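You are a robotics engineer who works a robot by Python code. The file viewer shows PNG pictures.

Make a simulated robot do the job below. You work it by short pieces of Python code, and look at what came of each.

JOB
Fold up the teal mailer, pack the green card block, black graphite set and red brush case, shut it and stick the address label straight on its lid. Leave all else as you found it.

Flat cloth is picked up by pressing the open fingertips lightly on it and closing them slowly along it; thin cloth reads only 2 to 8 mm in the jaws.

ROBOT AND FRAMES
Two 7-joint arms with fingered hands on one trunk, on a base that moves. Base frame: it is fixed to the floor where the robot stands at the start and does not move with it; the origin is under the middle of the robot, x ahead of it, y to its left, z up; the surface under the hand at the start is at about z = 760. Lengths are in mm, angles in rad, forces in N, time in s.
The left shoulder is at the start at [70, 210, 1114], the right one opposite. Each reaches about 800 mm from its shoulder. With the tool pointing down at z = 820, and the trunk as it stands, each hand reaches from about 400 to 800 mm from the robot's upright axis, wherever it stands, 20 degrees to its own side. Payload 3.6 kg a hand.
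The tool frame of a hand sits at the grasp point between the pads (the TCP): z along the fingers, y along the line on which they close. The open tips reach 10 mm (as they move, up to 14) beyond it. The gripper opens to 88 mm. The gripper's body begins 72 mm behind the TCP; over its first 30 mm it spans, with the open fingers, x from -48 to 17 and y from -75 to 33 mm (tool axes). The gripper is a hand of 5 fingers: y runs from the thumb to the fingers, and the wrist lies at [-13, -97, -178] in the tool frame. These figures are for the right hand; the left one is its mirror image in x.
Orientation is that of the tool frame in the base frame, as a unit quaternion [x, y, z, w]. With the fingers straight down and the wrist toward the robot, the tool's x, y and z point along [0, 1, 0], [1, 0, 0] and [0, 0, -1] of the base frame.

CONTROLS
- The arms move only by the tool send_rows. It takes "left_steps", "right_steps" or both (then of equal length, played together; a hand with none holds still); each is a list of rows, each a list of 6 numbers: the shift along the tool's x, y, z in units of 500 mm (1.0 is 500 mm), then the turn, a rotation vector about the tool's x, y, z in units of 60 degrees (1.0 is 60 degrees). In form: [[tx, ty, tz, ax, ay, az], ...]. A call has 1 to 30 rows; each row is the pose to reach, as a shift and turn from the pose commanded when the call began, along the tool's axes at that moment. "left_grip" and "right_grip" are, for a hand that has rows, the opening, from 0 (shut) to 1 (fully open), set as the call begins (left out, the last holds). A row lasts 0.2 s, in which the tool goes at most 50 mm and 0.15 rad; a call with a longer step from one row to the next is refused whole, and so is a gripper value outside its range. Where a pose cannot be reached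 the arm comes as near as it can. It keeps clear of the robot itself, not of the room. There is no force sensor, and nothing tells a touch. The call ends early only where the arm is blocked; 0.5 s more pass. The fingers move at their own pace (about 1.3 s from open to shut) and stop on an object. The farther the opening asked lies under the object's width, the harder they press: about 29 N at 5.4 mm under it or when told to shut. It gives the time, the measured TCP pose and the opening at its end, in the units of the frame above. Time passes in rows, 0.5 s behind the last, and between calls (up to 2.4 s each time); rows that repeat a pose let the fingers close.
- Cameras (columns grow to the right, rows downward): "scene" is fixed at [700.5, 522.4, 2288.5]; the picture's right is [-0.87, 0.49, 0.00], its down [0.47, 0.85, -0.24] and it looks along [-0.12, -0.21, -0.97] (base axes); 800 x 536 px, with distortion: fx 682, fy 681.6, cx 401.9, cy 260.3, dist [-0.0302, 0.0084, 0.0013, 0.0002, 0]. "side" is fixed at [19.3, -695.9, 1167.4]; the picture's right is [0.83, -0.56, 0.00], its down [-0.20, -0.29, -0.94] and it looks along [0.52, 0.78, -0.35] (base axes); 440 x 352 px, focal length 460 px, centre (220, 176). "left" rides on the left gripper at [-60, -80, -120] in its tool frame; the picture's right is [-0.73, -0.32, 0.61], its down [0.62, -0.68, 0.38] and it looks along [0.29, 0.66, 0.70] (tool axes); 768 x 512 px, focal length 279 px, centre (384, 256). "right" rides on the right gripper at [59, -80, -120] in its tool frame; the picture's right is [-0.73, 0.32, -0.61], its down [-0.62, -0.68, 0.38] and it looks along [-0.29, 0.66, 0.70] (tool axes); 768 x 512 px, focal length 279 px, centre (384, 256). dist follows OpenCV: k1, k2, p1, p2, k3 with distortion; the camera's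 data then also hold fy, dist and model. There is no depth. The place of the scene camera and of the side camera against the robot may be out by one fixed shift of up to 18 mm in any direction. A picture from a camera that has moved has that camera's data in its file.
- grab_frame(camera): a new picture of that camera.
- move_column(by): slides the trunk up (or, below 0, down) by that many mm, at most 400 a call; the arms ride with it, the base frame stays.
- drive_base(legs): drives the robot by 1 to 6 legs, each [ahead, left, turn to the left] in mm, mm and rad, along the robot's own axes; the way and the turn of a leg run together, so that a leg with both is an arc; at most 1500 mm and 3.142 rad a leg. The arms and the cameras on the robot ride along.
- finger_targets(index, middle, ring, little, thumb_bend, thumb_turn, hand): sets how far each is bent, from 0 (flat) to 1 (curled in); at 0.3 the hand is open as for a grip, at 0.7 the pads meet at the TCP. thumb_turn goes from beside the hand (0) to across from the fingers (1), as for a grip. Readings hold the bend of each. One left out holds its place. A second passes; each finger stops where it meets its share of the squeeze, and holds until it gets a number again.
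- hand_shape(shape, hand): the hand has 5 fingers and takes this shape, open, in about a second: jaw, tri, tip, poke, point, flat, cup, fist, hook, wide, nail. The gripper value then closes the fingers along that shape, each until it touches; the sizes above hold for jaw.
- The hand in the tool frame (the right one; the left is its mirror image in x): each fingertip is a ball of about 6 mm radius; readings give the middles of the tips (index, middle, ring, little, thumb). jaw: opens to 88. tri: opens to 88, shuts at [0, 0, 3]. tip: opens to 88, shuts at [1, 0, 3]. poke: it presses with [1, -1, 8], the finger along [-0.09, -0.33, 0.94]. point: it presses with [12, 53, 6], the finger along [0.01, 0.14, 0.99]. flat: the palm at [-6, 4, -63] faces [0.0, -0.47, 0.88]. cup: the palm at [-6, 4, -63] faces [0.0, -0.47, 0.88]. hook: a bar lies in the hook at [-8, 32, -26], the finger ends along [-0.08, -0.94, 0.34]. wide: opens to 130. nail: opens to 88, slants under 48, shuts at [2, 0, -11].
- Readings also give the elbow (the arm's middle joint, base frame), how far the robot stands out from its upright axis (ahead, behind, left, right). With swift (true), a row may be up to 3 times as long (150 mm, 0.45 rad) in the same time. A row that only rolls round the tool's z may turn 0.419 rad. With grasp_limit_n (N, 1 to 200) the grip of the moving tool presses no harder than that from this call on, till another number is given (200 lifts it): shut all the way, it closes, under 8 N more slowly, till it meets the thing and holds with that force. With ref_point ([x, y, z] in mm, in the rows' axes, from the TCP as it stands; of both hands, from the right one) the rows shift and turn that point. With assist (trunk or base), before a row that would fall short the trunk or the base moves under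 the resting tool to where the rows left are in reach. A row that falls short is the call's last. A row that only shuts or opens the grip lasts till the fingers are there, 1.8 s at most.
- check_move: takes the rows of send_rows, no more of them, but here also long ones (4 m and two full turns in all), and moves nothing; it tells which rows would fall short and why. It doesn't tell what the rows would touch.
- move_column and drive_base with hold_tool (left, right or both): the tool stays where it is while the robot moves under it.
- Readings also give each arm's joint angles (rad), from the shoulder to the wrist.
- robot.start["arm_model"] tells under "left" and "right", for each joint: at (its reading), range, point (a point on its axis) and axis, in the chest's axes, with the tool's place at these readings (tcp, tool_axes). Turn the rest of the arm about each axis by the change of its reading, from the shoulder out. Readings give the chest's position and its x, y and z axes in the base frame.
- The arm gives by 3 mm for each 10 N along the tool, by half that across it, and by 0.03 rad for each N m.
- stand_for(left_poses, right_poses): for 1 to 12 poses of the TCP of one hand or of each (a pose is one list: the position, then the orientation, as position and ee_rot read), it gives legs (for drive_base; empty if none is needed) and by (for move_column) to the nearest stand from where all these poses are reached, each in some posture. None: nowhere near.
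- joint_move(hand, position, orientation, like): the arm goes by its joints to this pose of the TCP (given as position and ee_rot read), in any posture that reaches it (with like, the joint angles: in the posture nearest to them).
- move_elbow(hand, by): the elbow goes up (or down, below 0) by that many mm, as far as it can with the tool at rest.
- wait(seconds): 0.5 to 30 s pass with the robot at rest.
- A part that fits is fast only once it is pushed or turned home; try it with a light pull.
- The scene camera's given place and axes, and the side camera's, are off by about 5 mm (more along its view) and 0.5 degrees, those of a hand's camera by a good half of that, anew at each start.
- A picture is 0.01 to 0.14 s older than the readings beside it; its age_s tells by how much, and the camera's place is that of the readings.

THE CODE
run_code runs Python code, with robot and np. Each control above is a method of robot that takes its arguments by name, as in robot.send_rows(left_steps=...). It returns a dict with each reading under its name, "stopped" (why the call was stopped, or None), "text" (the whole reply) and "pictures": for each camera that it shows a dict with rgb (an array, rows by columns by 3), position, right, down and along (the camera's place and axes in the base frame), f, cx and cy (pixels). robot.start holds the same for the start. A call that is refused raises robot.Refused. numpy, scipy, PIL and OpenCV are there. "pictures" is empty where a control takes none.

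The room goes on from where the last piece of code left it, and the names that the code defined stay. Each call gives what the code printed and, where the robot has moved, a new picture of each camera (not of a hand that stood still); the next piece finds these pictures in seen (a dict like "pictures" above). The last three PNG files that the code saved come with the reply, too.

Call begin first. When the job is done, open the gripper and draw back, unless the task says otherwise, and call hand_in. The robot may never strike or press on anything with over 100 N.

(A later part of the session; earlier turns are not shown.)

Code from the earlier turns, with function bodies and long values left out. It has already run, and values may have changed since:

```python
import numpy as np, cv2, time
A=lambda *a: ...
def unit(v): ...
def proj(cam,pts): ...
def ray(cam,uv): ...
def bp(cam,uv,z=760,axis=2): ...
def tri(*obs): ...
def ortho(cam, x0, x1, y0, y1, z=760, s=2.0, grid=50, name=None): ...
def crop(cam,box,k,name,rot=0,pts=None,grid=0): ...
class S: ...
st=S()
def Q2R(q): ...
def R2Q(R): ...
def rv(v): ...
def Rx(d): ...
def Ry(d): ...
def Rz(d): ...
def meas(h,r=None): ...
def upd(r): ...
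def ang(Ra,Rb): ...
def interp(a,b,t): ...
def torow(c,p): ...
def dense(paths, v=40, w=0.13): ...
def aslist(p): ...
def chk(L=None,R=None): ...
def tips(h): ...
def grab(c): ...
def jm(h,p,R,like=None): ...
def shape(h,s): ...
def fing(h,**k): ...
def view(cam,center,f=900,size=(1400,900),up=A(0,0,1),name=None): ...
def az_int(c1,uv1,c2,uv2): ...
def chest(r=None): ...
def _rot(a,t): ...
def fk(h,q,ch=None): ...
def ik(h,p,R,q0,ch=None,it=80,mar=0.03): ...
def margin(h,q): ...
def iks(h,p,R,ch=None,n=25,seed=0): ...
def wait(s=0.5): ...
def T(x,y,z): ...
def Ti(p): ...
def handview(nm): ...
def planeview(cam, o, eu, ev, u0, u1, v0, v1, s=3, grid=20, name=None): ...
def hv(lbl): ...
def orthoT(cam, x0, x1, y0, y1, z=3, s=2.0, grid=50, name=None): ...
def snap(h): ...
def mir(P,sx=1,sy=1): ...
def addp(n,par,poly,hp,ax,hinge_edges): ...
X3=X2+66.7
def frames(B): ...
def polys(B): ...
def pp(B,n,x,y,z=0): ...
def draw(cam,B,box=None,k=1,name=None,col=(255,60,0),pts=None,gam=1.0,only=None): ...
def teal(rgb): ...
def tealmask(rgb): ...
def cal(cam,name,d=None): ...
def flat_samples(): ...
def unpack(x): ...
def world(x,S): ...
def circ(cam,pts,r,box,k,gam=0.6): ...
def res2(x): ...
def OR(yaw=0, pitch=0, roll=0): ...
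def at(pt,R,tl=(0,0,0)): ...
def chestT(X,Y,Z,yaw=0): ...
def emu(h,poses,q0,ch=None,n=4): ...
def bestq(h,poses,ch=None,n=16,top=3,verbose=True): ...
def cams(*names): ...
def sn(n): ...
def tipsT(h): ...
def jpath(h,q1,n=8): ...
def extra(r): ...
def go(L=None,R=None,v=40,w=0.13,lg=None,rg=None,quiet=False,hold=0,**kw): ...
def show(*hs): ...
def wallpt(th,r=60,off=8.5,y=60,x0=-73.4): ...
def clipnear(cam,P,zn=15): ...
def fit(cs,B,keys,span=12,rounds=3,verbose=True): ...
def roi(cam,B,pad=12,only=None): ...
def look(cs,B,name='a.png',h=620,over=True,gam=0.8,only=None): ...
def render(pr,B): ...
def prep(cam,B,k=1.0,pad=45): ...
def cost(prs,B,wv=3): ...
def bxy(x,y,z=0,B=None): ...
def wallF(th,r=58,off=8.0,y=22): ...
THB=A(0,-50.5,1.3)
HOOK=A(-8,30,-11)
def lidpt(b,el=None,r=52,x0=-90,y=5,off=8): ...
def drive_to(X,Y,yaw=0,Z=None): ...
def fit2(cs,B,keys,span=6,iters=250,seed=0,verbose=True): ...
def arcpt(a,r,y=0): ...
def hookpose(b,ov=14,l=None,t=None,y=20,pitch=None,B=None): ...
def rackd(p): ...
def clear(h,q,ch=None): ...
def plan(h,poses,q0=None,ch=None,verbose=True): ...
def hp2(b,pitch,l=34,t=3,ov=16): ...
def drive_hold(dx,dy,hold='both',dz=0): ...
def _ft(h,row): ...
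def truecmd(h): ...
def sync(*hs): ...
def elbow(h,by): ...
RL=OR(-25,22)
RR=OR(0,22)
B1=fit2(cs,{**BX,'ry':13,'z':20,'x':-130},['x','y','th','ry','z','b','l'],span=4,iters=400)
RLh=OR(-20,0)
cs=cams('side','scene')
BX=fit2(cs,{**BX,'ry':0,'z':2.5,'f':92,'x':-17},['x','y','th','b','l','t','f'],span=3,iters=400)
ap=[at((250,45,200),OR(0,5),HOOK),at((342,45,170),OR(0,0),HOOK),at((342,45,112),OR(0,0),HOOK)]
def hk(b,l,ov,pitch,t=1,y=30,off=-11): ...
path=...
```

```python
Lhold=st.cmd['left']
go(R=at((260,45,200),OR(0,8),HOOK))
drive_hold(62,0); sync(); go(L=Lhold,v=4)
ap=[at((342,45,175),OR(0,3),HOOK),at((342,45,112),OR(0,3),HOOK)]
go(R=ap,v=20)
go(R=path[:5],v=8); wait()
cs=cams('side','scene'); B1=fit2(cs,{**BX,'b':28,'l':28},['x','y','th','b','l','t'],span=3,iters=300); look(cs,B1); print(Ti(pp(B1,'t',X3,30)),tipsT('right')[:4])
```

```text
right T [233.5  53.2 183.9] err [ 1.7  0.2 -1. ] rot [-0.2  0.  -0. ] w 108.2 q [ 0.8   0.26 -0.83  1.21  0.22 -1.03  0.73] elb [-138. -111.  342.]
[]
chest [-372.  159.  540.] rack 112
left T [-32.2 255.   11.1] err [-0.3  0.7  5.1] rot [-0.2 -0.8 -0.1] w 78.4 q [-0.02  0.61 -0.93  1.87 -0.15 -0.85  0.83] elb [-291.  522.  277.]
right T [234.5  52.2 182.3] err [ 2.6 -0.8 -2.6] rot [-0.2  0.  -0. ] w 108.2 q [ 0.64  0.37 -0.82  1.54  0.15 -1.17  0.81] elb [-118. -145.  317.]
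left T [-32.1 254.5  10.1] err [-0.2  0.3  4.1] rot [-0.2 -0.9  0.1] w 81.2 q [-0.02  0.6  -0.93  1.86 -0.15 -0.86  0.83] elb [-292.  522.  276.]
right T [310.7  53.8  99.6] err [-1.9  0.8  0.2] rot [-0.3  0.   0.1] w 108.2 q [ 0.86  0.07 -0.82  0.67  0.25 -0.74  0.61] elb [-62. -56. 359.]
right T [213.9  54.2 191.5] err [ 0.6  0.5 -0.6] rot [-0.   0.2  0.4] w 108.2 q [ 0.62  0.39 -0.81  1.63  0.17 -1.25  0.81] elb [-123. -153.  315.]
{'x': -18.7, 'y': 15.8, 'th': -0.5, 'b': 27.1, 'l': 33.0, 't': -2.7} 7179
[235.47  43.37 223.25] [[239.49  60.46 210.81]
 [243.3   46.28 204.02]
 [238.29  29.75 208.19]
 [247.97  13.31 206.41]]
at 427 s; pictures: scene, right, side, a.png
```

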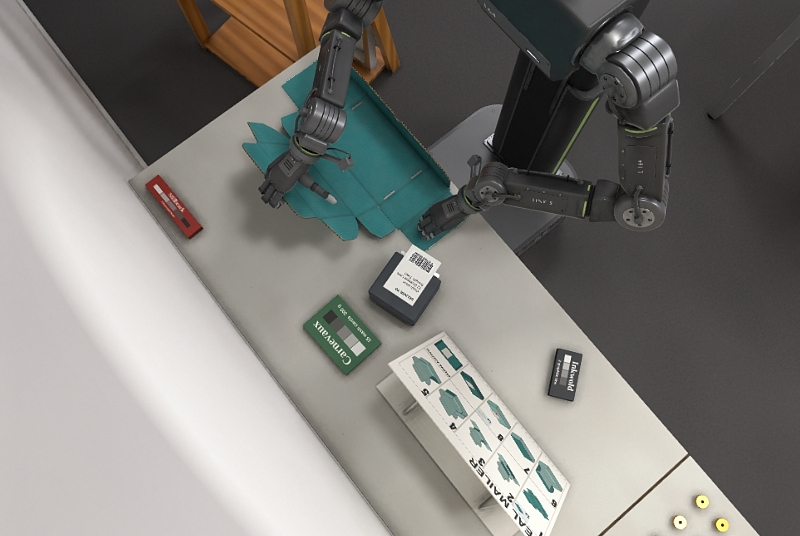

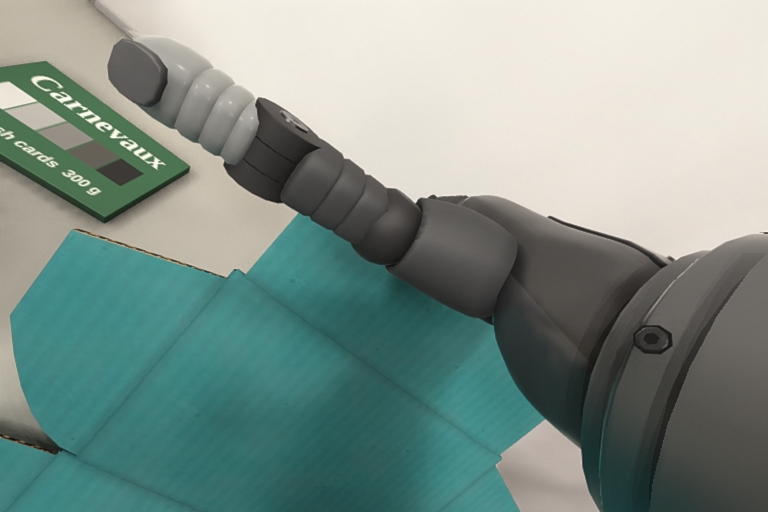

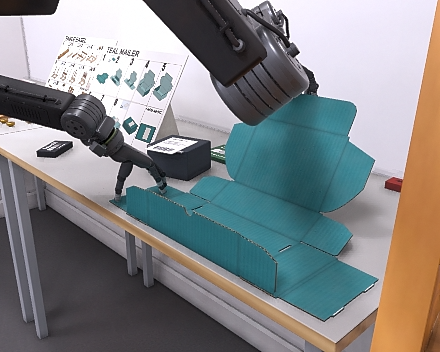

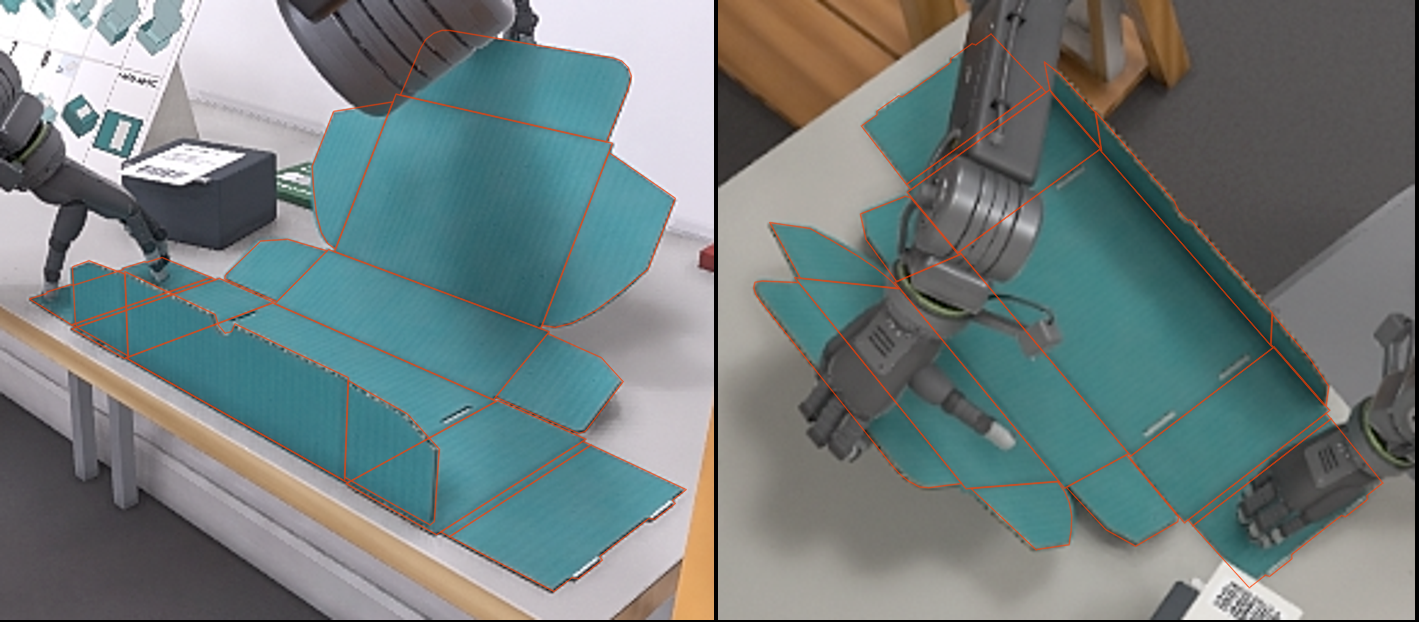

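```python
BX.update({k:B1[k] for k in ('x','y','th')})
Rh=st.cmd['right']
drive_hold(-120,0,dz=40); sync(); go(L=Lhold,R=Rh,v=4,quiet=True)
go(R=[hk(b,36,17,8+(b-30)*0.5,off=-10) for b in range(30,61,5)],v=10); wait()
cs=cams('side','scene'); B1=fit2(cs,{**BX,'b':58,'l':38},['x','y','th','b','l','t'],span=3,iters=300); look(cs,B1); print(Ti(pp(B1,'t',X3,30)),tipsT('right')[:4])
```

```text
[]
[]
chest [-490.  160.  582.] rack 196
left T [-28.  254.9  11.1] err [4.  0.6 5.1] rot [-0.1 -1.1 -0.1] w 82.0 q [ 0.28  0.42 -0.93  1.37  0.09 -0.66  0.65] elb [-326.  471.  305.]
right T [216.6  54.4 190.4] err [ 3.2  0.6 -1.7] rot [0.1 0.5 0.2] w 108.2 q [ 0.9   0.11 -0.79  0.79  0.24 -0.81  0.61] elb [-171.  -67.  403.]
right T [ 61.1  52.5 245.5] err [ 0.6 -0.6  0.4] rot [ 0.1  0.1 -0. ] w 108.0 q [ 0.4   0.46 -0.8   1.89 -0.21 -1.15  0.97] elb [-294. -169.  325.]
{'x': -30.3, 'y': 19.2, 'th': -2.5, 'b': 55.1, 'l': 39.8, 't': -0.8} 3738
[ 72.92  44.69 279.78] [[ 81.12  58.87 270.16]
 [ 86.46  44.62 264.62]
 [ 80.22  28.18 267.12]
 [ 91.32  12.26 270.  ]]
at 441 s; pictures: scene, right, left, side, a.png
```

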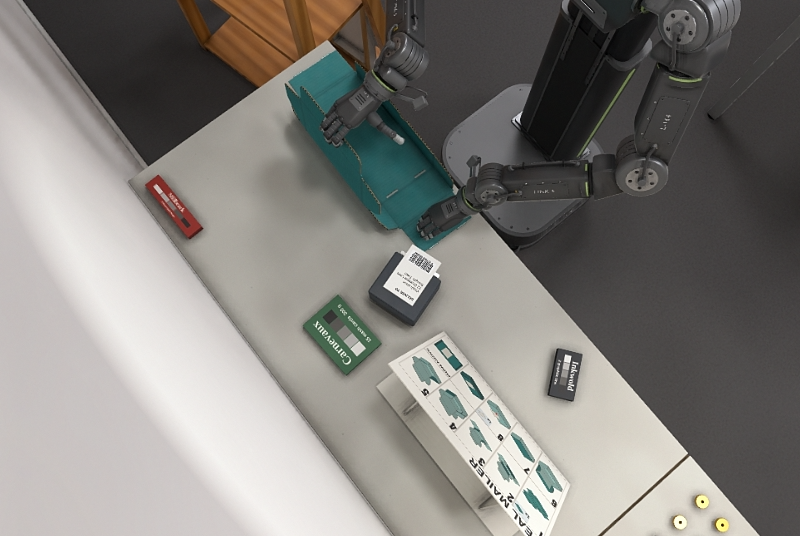

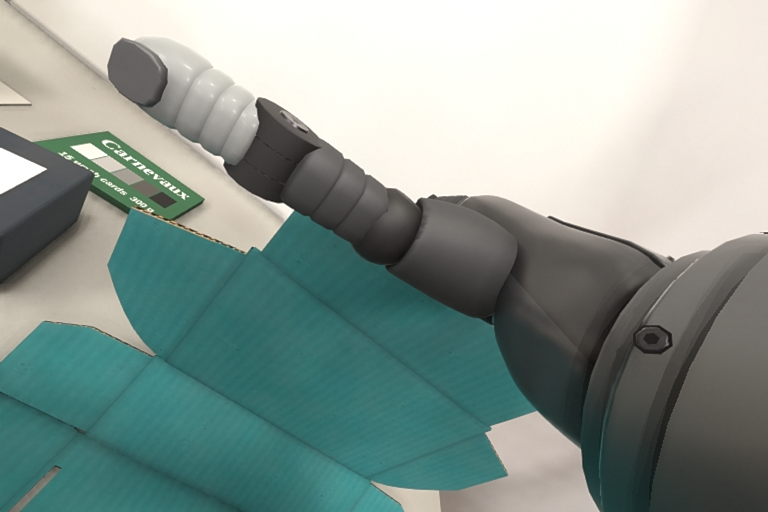

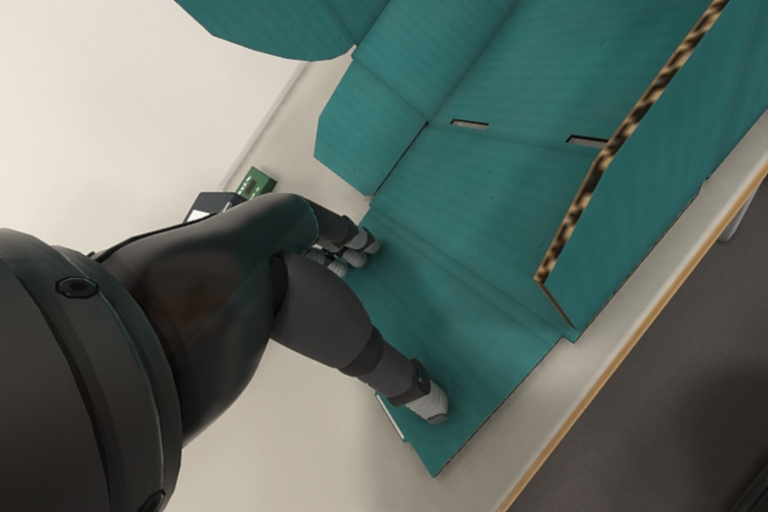

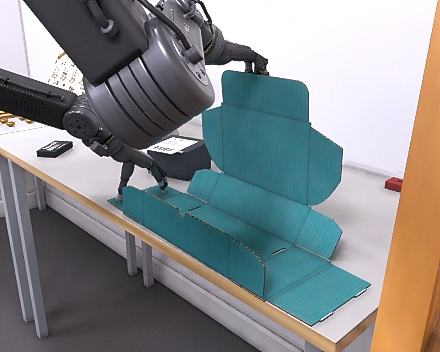

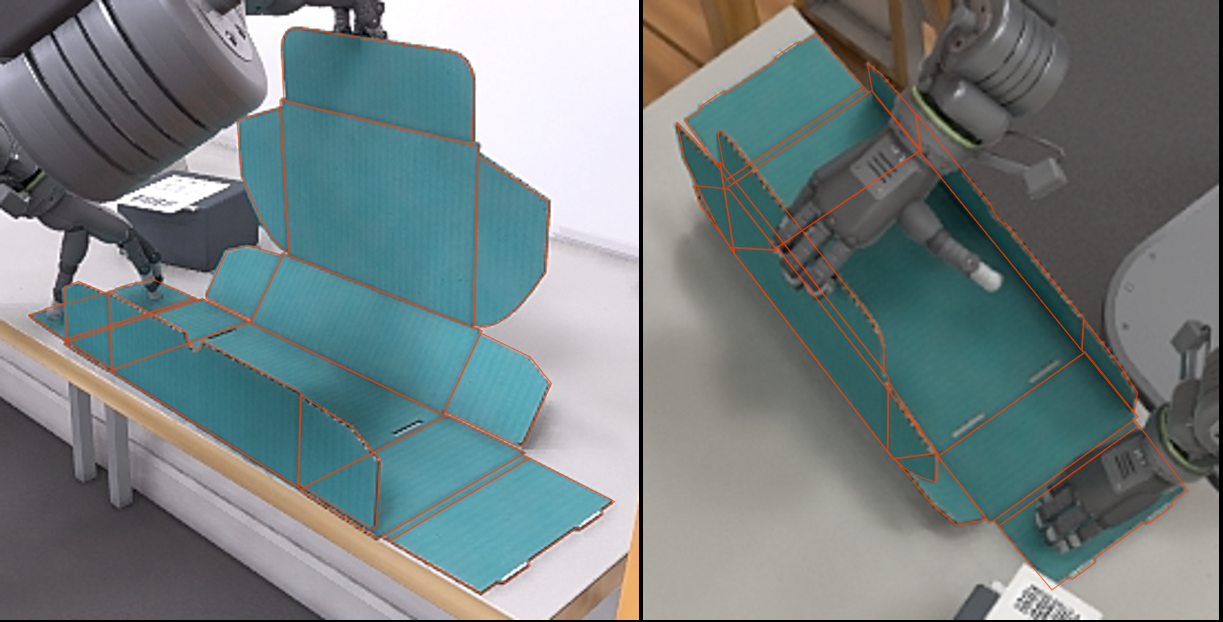

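```python
BX.update({k:B1[k] for k in ('x','y','th')})
go(L=(Lhold[0]-A(0,0,1.5),Lhold[1]),v=3,quiet=True)
pth=[hk(b,40+(b-55)*0.08,18,min(32,22+(b-55)*0.4),off=-10,t=0) for b in range(60,101,5)]
print([np.round(Ti(p[0]+p[1]@HOOK)) for p in pth]); print(chk(R=pth).split('fingertips')[0])
go(R=pth[:4],v=10); print('rack',clear('right',st.last['right_joint angles']))
go(R=pth[4:],v=10); wait()
cs=cams('side','scene','left'); B1=fit2(cs,{**BX,'b':98,'l':45},['x','y','th','b','l','t'],span=3,iters=300); look(cs,B1); print(Ti(pp(B1,'t',X3,30)),tipsT('right')[:4])
```

```text
[array([ 59.,  45., 264.]), array([ 35.,  46., 264.]), array([ 11.,  47., 261.]), array([-13.,  49., 257.]), array([-36.,  50., 250.]), array([-59.,  51., 240.]), array([-80.,  51., 229.]), array([-100.,   52.,  216.]), array([-119.,   53.,  201.])]
every row is in reach
right 
right T [-33.6  57.1 232.1] err [-0.4 -0.3  0.1] rot [-0.2  0.   0.3] w 108.0 q [ 0.11  0.52 -0.87  2.13 -0.6  -1.18  1.15] elb [-376. -184.  306.]
rack 155.67903857659275
right T [-138.9   60.8  176.1] err [-0.6 -1.3 -0. ] rot [0.1 0.1 0.2] w 108.0 q [-0.17  0.57 -0.99  2.13 -1.02 -1.15  1.42] elb [-456. -198.  312.]
{'x': -30.6, 'y': 19.4, 'th': -2.5, 'b': 101.4, 'l': 41.2, 't': 2.7} 3110
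[-141.1    54.33  204.2 ] [[-123.51   66.98  203.34]
 [-117.83   52.54  198.74]
 [-125.25   35.83  200.64]
 [-114.88   20.08  204.89]]
at 449 s; pictures: scene, right, left, side, a.png
```

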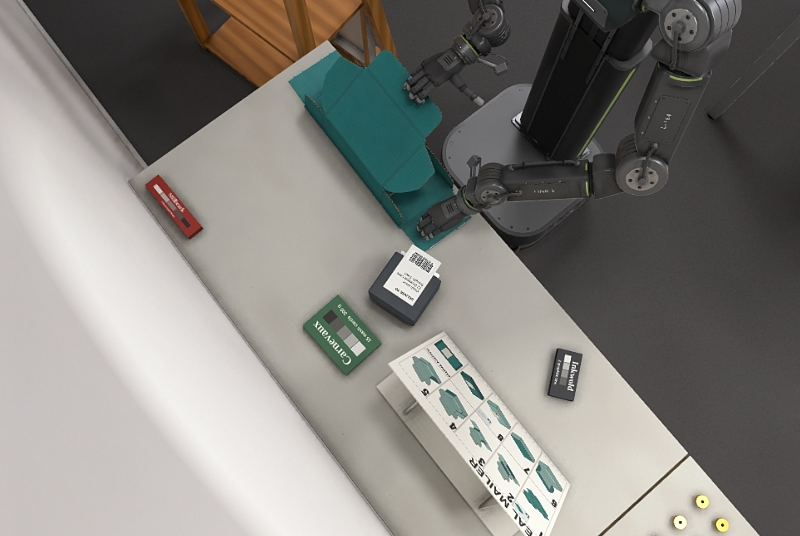

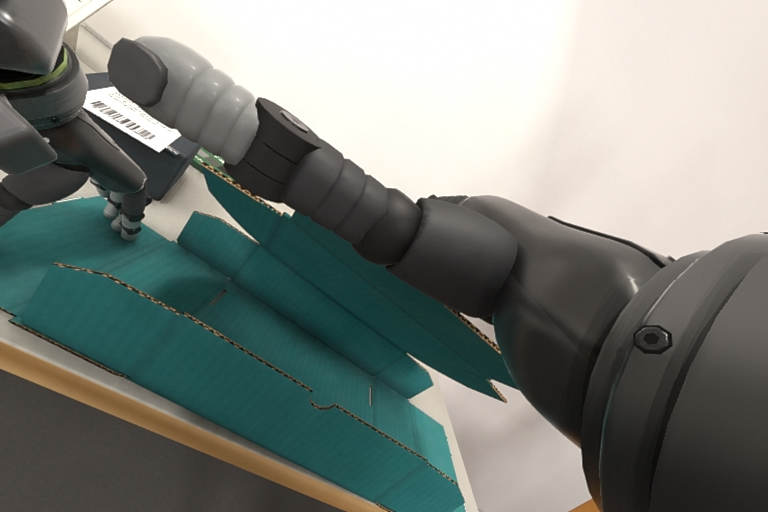

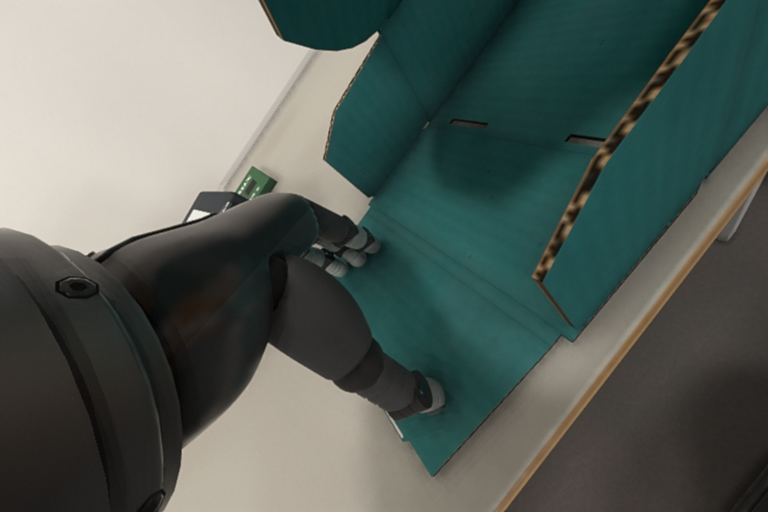

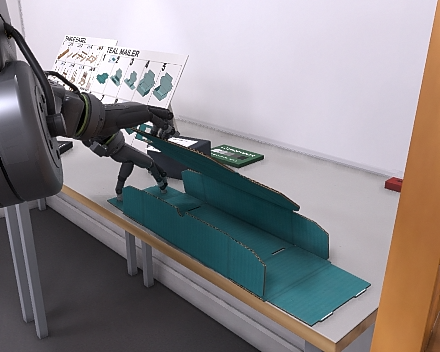

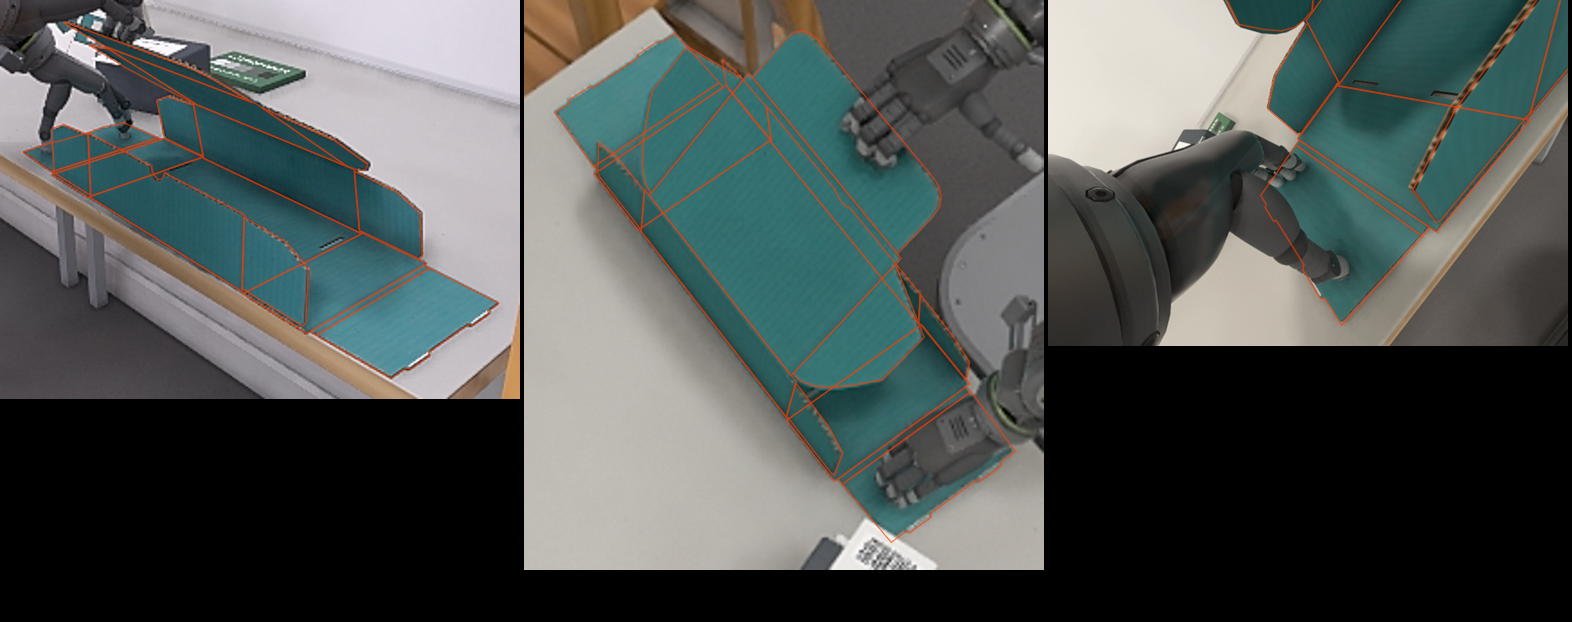

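```python
BX.update({k:B1[k] for k in ('x','y','th')})
for b,l in ((93,35),(85,30),(77,25)):
    go(R=[hk(b+4,l+3,16,32,off=-10,t=0),hk(b,l,14,32,off=-10,t=0)],v=10,quiet=True); wait()
    cs=cams('side','scene','left'); B1=fit2(cs,{**BX,'b':b+2,'l':l+2,'t':0},['b','l','t'],span=4,iters=200); print(Ti(pp(B1,'t',X3,30)),tipsT('right')[2])
look(cs,B1)
```

```text
{'b': 93.1, 'l': 34.6, 't': 2.3} 2739
[-90.9   52.11 246.46] [-77.94  34.23 242.34]
{'b': 83.5, 'l': 32.8, 't': -0.1} 3048
[-39.74  49.85 270.79] [-29.27  32.3  262.64]
{'b': 74.0, 'l': 30.2, 't': -0.7} 3620
[ 15.6   47.4  284.35] [ 25.55  31.35 273.54]
at 463 s; pictures: scene, right, side, a.png
```

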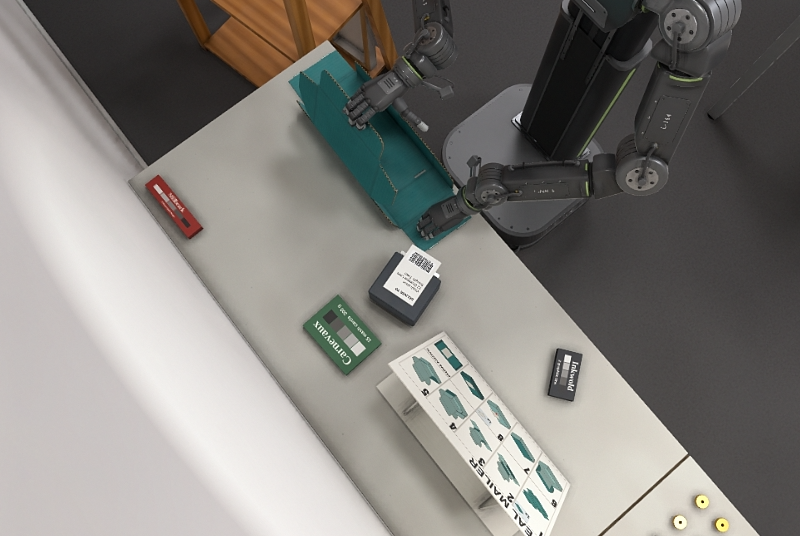

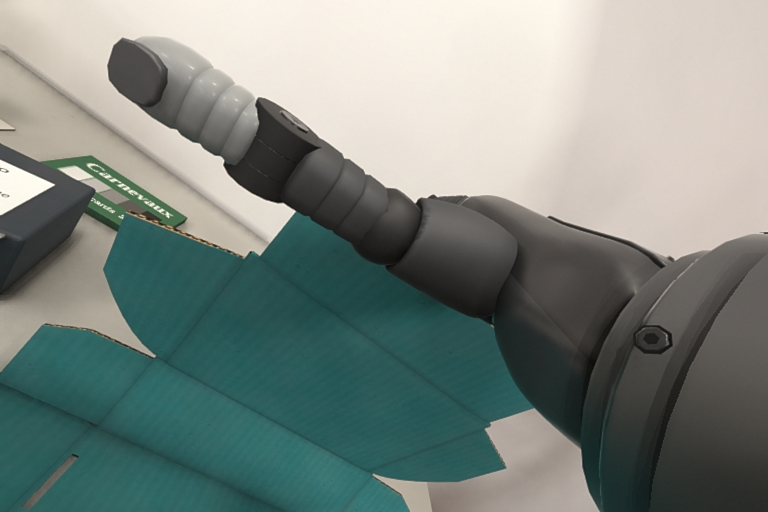

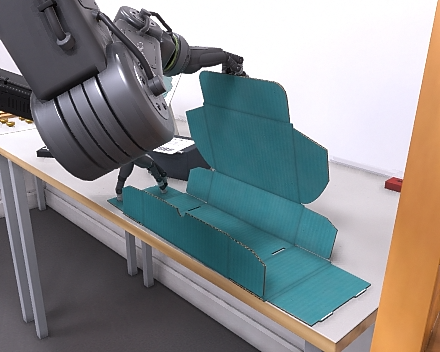

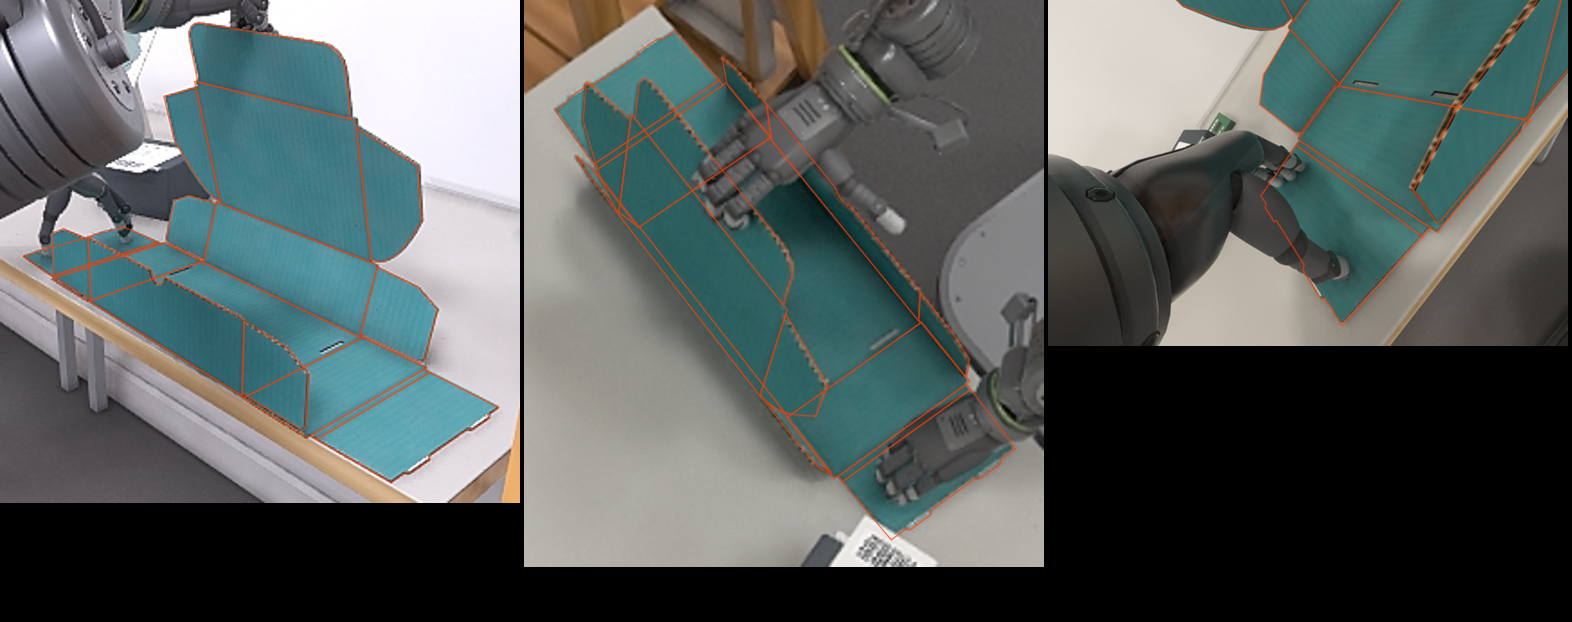

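```python
pth=[hk(b,min(41,30+(b-74)*0.45),16,32,off=-10,t=0) for b in range(78,101,5)]+[hk(b,41,18+(b-100)*0.9,32-(b-100)*0.5,off=-9,t=2) for b in (104,108,112,116,120,124,128)]
print([np.round(Ti(p[0]+p[1]@HOOK)) for p in pth]); print(chk(R=pth).split('fingertips')[0])
go(R=pth,v=10); wait(10)
cs=cams('side','scene','left'); B1=fit2(cs,{**BX,'b':128,'l':41},['x','y','th','b','l','t'],span=3,iters=300); look(cs,B1); print(Ti(pp(B1,'t',X3,30)),tipsT('right')[:4])
```

```text
[array([  4.,  48., 268.]), array([-26.,  49., 260.]), array([-55.,  51., 248.]), array([-82.,  52., 233.]), array([-107.,   53.,  216.]), array([-126.,   54.,  192.]), array([-136.,   54.,  178.]), array([-144.,   54.,  163.]), array([-152.,   55.,  148.]), array([-158.,   55.,  133.]), array([-163.,   55.,  117.]), array([-167.,   55.,  102.])]
every row is in reach
right 
right T [-191.6   65.9   81.6] err [ 0.1  1.3 -0.3] rot [ 0.2 -0.   0.3] w 108.0 q [-0.23  0.53 -1.01  1.94 -0.92 -1.09  1.48] elb [-473. -189.  307.]
{'x': -30.4, 'y': 19.1, 'th': -2.5, 'b': 127.2, 'l': 42.9, 't': 2.4} 3710
[-210.74   57.14   95.66] [[-169.33   71.35  104.45]
 [-165.27   56.69   99.82]
 [-171.67   40.23  101.92]
 [-160.57   24.47  103.36]]
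at 483 s; pictures: scene, right, side, a.png
```

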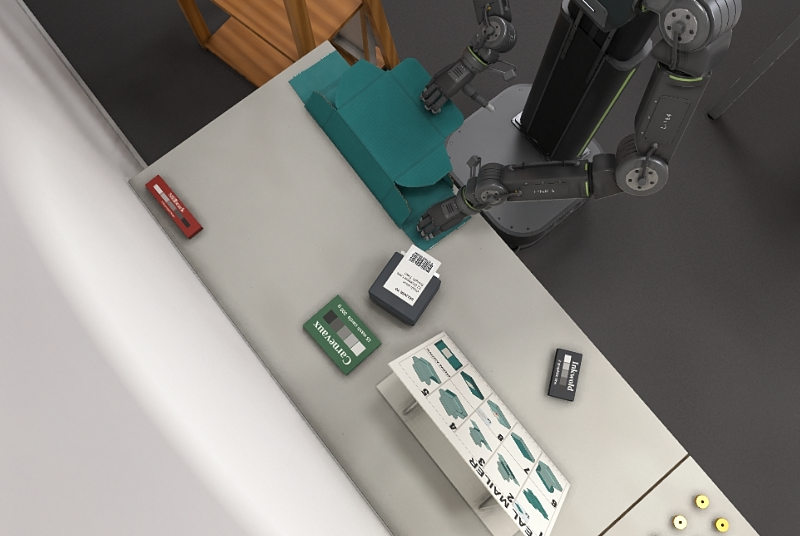

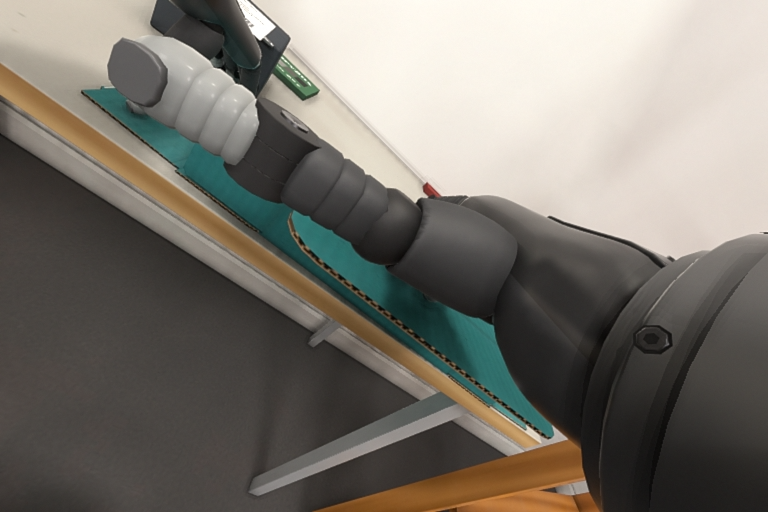

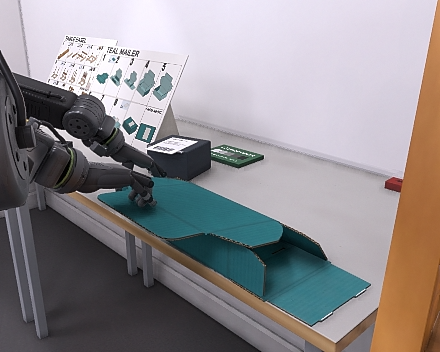

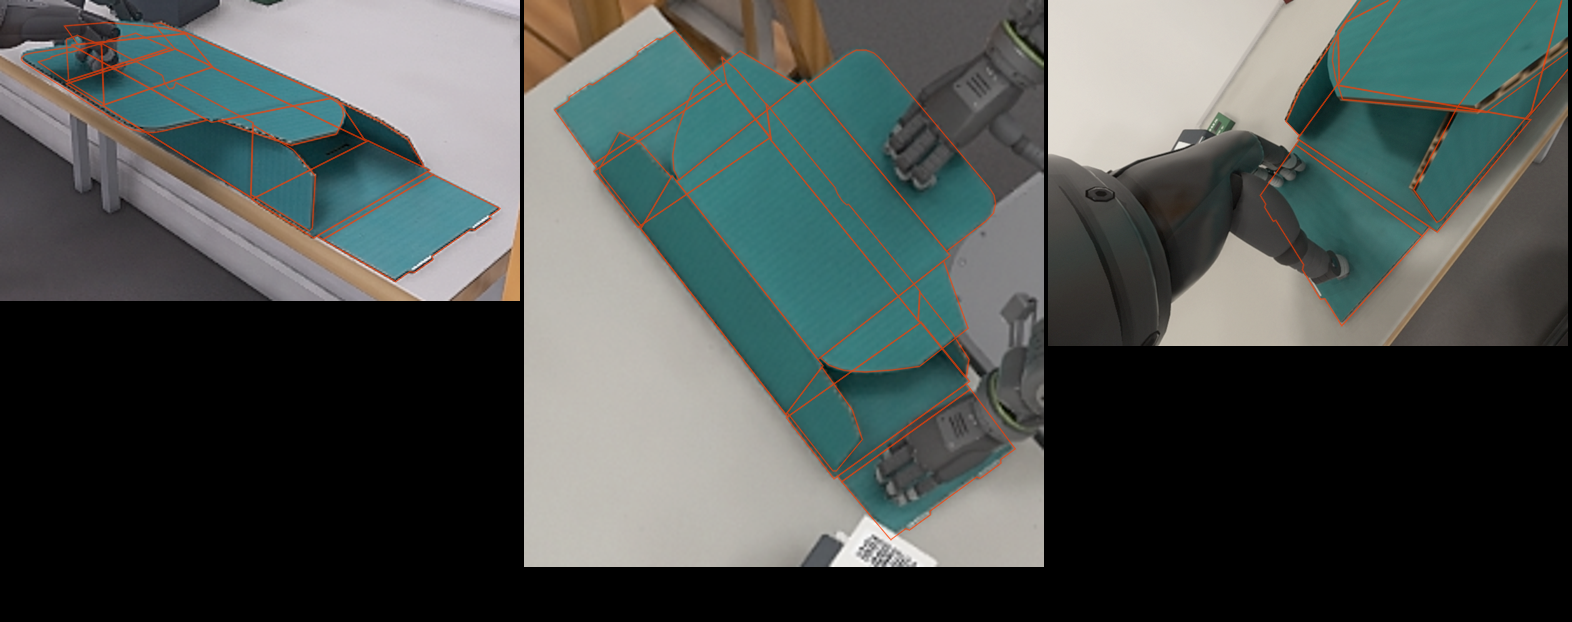

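```python
go(R=[hk(b,41-(128-b)*0.3,18+(b-100)*0.9,32-(b-100)*0.5,off=-9,t=2) for b in (124,120,116,112,108,104)],v=10,quiet=True)
for b,l in ((98,32),(91,29),(84,26)):
    go(R=[hk(b+3,l+1,14,32,off=-10,t=0),hk(b,l,12,32,off=-10,t=0)],v=10,quiet=True); wait()
    cs=cams('side','scene','left'); B1=fit2(cs,{**BX,'b':b+2,'l':l+2,'t':0},['b','l','t'],span=4,iters=200); e=Ti(pp(B1,'t',X3,30)); print(e,tipsT('right')[2],np.linalg.norm((e-tipsT('right')[2])[[0,2]]))
    if np.linalg.norm((e-tipsT('right')[2])[[0,2]])>26: break
look(cs,B1)
```

```text
{'b': 109.1, 'l': 30.0, 't': 1.8} 3145
[-141.91   54.37  212.6 ] [-91.11  35.77 236.64] 56.199958498920104
at 491 s; pictures: scene, right, side, a.png
```

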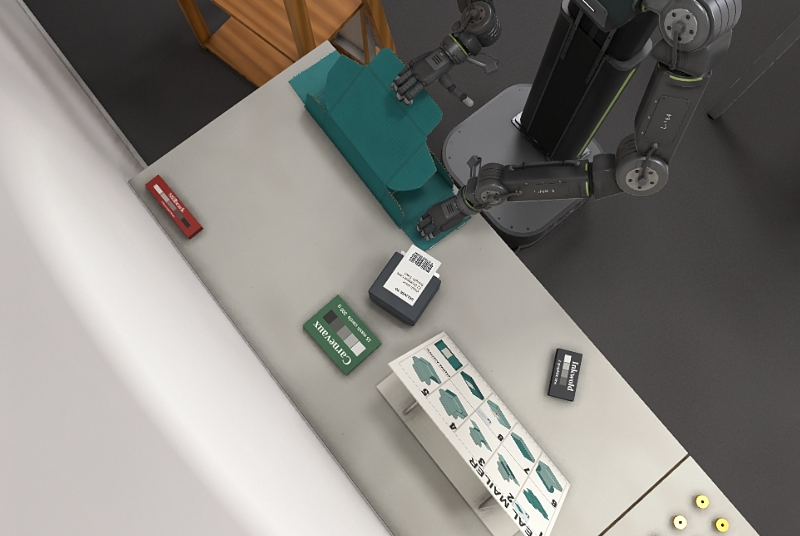

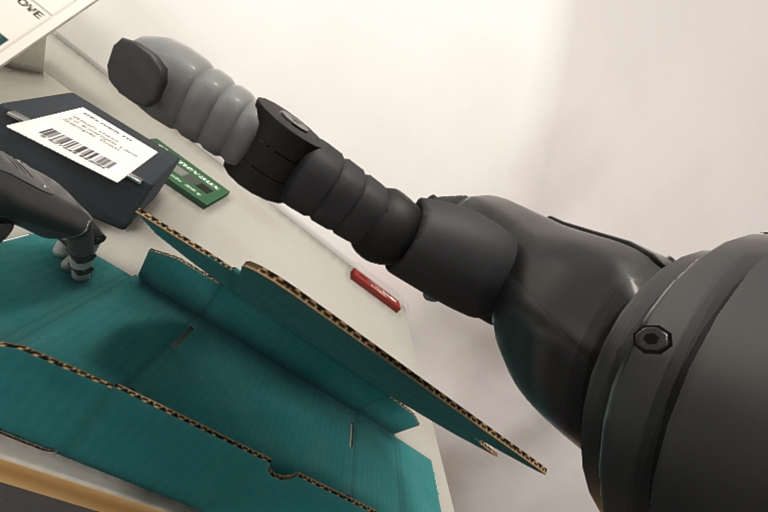

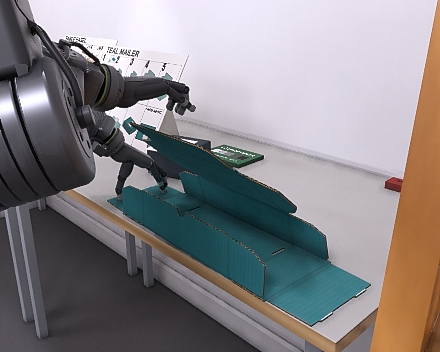

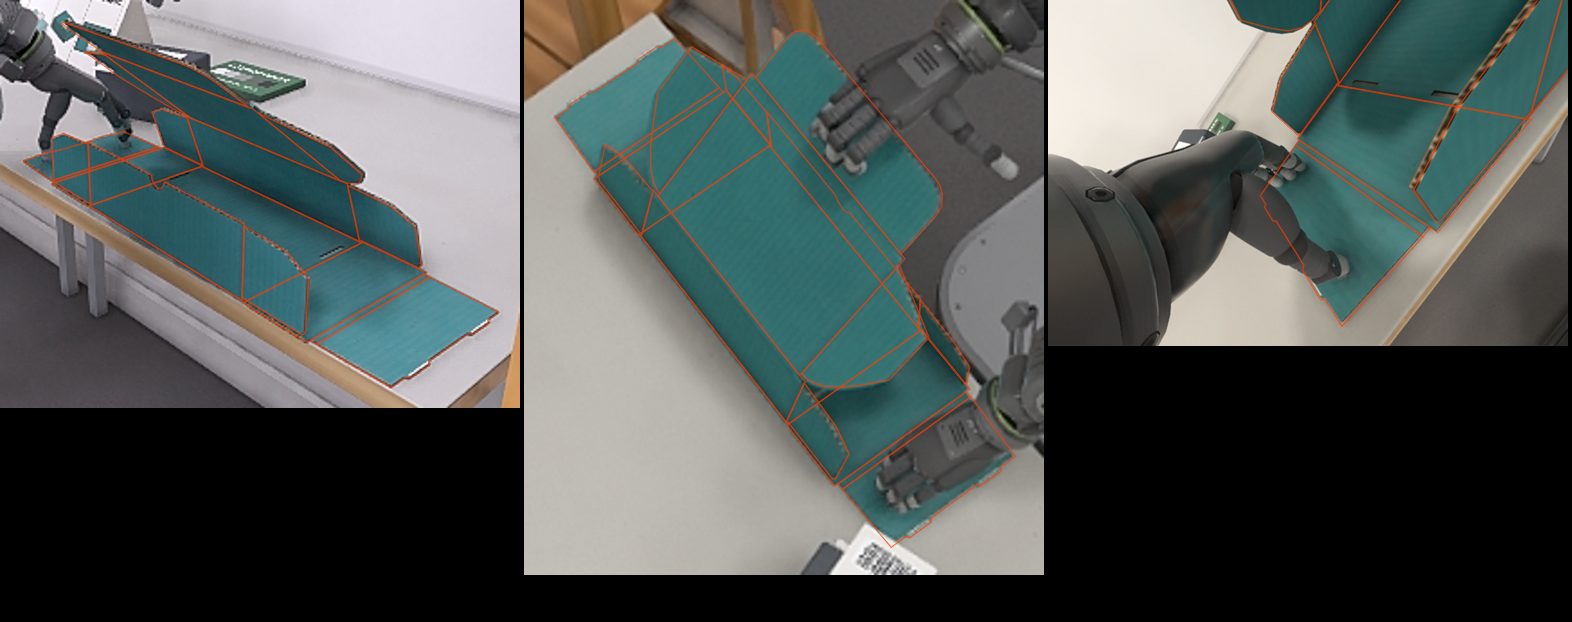

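```python
BX.update({k:B1[k] for k in ('b','l','t')})
def th_in(b,l,pitch,ov=25,t=0,y=30,off=6.5): return at(Ti(pp({**BX,'b':b,'l':l,'t':t},'t',X3-ov,y,off)),OR(BX['th'],pitch),THB)
go(R=at((-120,50,275),OR(-2.5,42),HOOK),v=15)
shape('right','jaw'); wait(1); print(tipsT('right'))
pre=[at((-185,52,235),OR(-2.5,45),THB),at((-165,52,195),OR(-2.5,45),THB),th_in(109,30,45,off=20)]
pth=[th_in(109-44*s,30-32*s,45-25*s) for s in np.linspace(0,1,13)]
print([np.round(Ti(p[0]+p[1]@THB)) for p in pre+pth]); print(chk(R=pre+pth).split('fingertips')[0])
go(R=pre,v=15); go(R=pth[:7],v=12); wait()
cs=cams('side','scene','left'); B1=fit2(cs,{**BX,'b':87,'l':14,'t':0},['b','l','t'],span=5,iters=250); look(cs,B1)
```

```text
right T [-136.2   59.2  246.6] err [-1.6  0.5 -0.2] rot [-0.   0.3  0.2] w 108.0 q [-0.18  0.61 -1.    2.28 -1.17 -1.18  1.39] elb [-460. -206.  314.]
[[ -97.36   62.31  277.23]
 [ -97.33   48.4   277.77]
 [ -99.89   34.39  278.96]
 [-113.13   21.83  289.19]
 [-172.29   60.63  212.67]]
[array([-185.,   52.,  235.]), array([-165.,   52.,  195.]), array([-134.,   54.,  183.]), array([-125.,   54.,  193.]), array([-107.,   53.,  211.]), array([-86.,  52., 226.]), array([-64.,  51., 239.]), array([-41.,  50., 250.]), array([-16.,  49., 258.]), array([  9.,  48., 264.]), array([ 35.,  47., 267.]), array([ 60.,  45., 268.]), array([ 86.,  44., 266.]), array([112.,  43., 261.]), array([137.,  42., 254.]), array([161.,  41., 244.])]
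every row is in reach
right 
right T [-98.3  52.6 218.7] err [ 1.1  0.1 -1.2] rot [0.2 0.1 0.3] w 80.3 q [-0.17  0.56 -0.91  2.11 -1.23 -1.05  1.5 ] elb [-453. -195.  310.]
right T [ 50.5  47.5 291.7] err [-0.2  1.6 -0.3] rot [0.1 0.1 0.1] w 80.3 q [ 0.32  0.46 -0.75  2.03 -0.39 -1.16  0.99] elb [-317. -172.  319.]
{'b': 79.9, 'l': 23.8, 't': 0.1} 4102
at 504 s; pictures: scene, right, left, side, a.png
```

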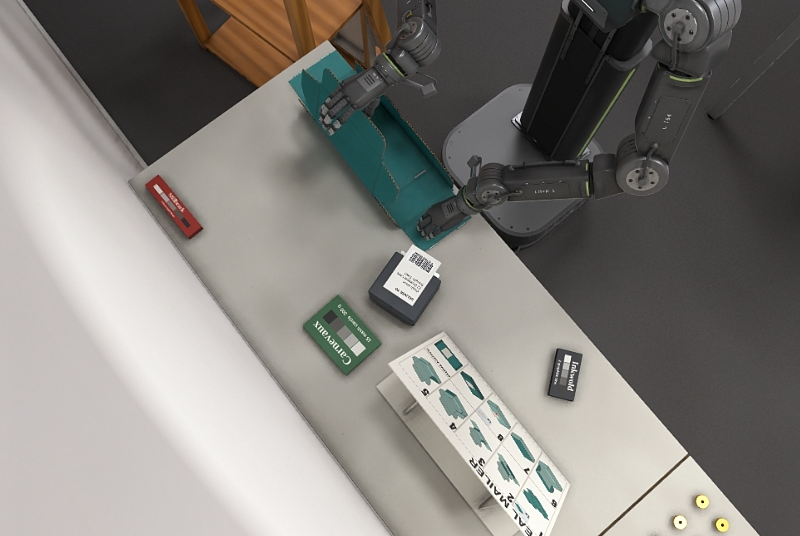

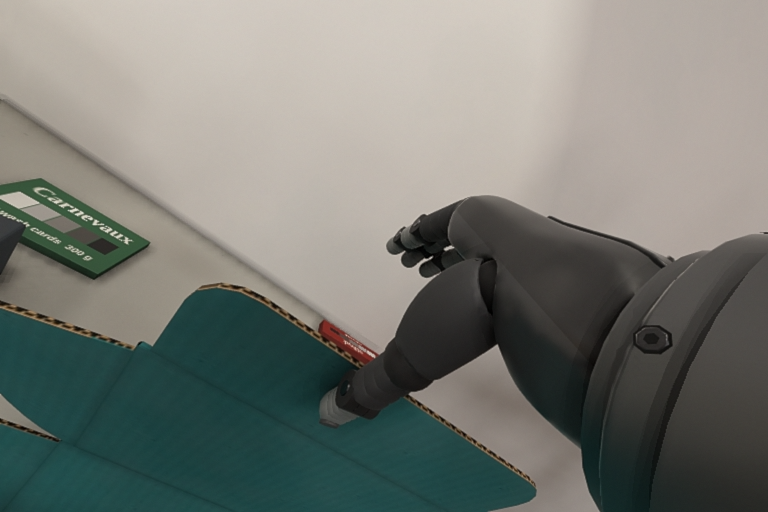

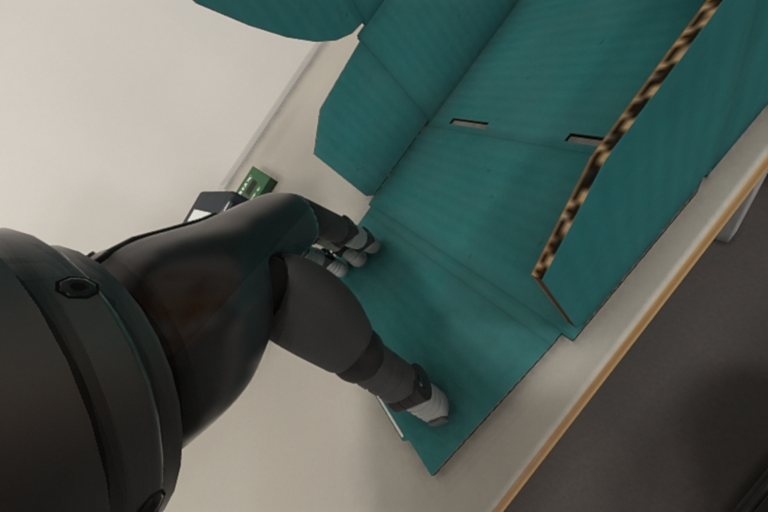

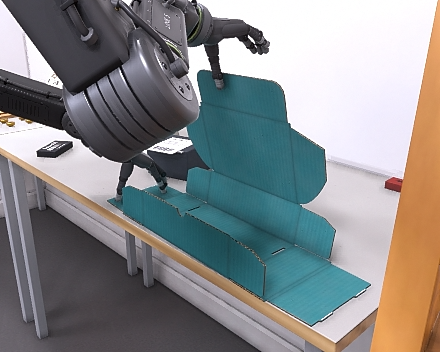

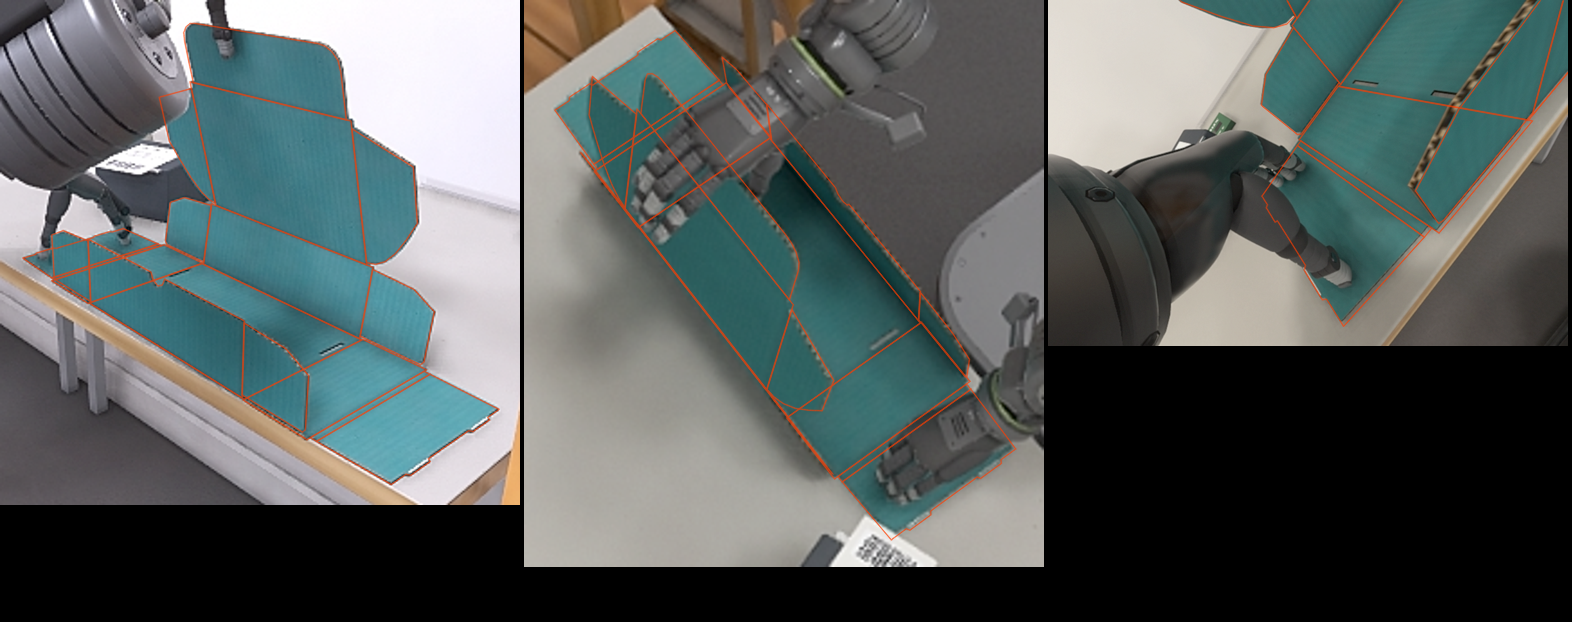

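```python
pth=[th_in(80-22*s,23-4*s,32-8*s) for s in np.linspace(0.2,1,5)]
go(R=pth,v=12); wait(1)
cs=cams('side','scene','left'); B1=fit2(cs,{**BX,'b':58,'l':19,'t':0},['b','l','t'],span=4,iters=200)
go(R=[th_in(58+44*s,19+6*s,24+18*s,ov=22) for s in np.linspace(0.1,1,10)],v=12); wait(1)
cs=cams('side','scene','left'); B1=fit2(cs,{**BX,'b':90,'l':22,'t':0},['b','l','t'],span=5,iters=250); look(cs,B1); print(Ti(pp(B1,'t',X3-22,30,6.5)),tipsT('right'))
```

```text
right T [170.4  40.1 275.1] err [ 0.8 -0.5 -0.7] rot [ 0.1 -0.1 -0. ] w 78.7 q [ 0.64  0.32 -0.73  1.5  -0.1  -1.01  0.86] elb [-231. -129.  355.]
{'b': 56.0, 'l': 20.8, 't': -0.3} 5983
right T [-53.8  50.3 263.1] err [-0.4 -0.2  1.6] rot [-0.1 -0.1  0.2] w 81.3 q [-0.03  0.54 -0.85  2.2  -0.92 -1.08  1.26] elb [-414. -192.  306.]
{'b': 63.3, 'l': 25.7, 't': -0.6} 4682
[ 78.51  44.62 264.03] [[-14.82  53.38 294.11]
 [-14.8   39.47 294.68]
 [-17.37  25.47 295.88]
 [-30.7   12.93 306.04]
 [-90.04  52.04 228.68]]
at 518 s; pictures: scene, right, side, a.png
```

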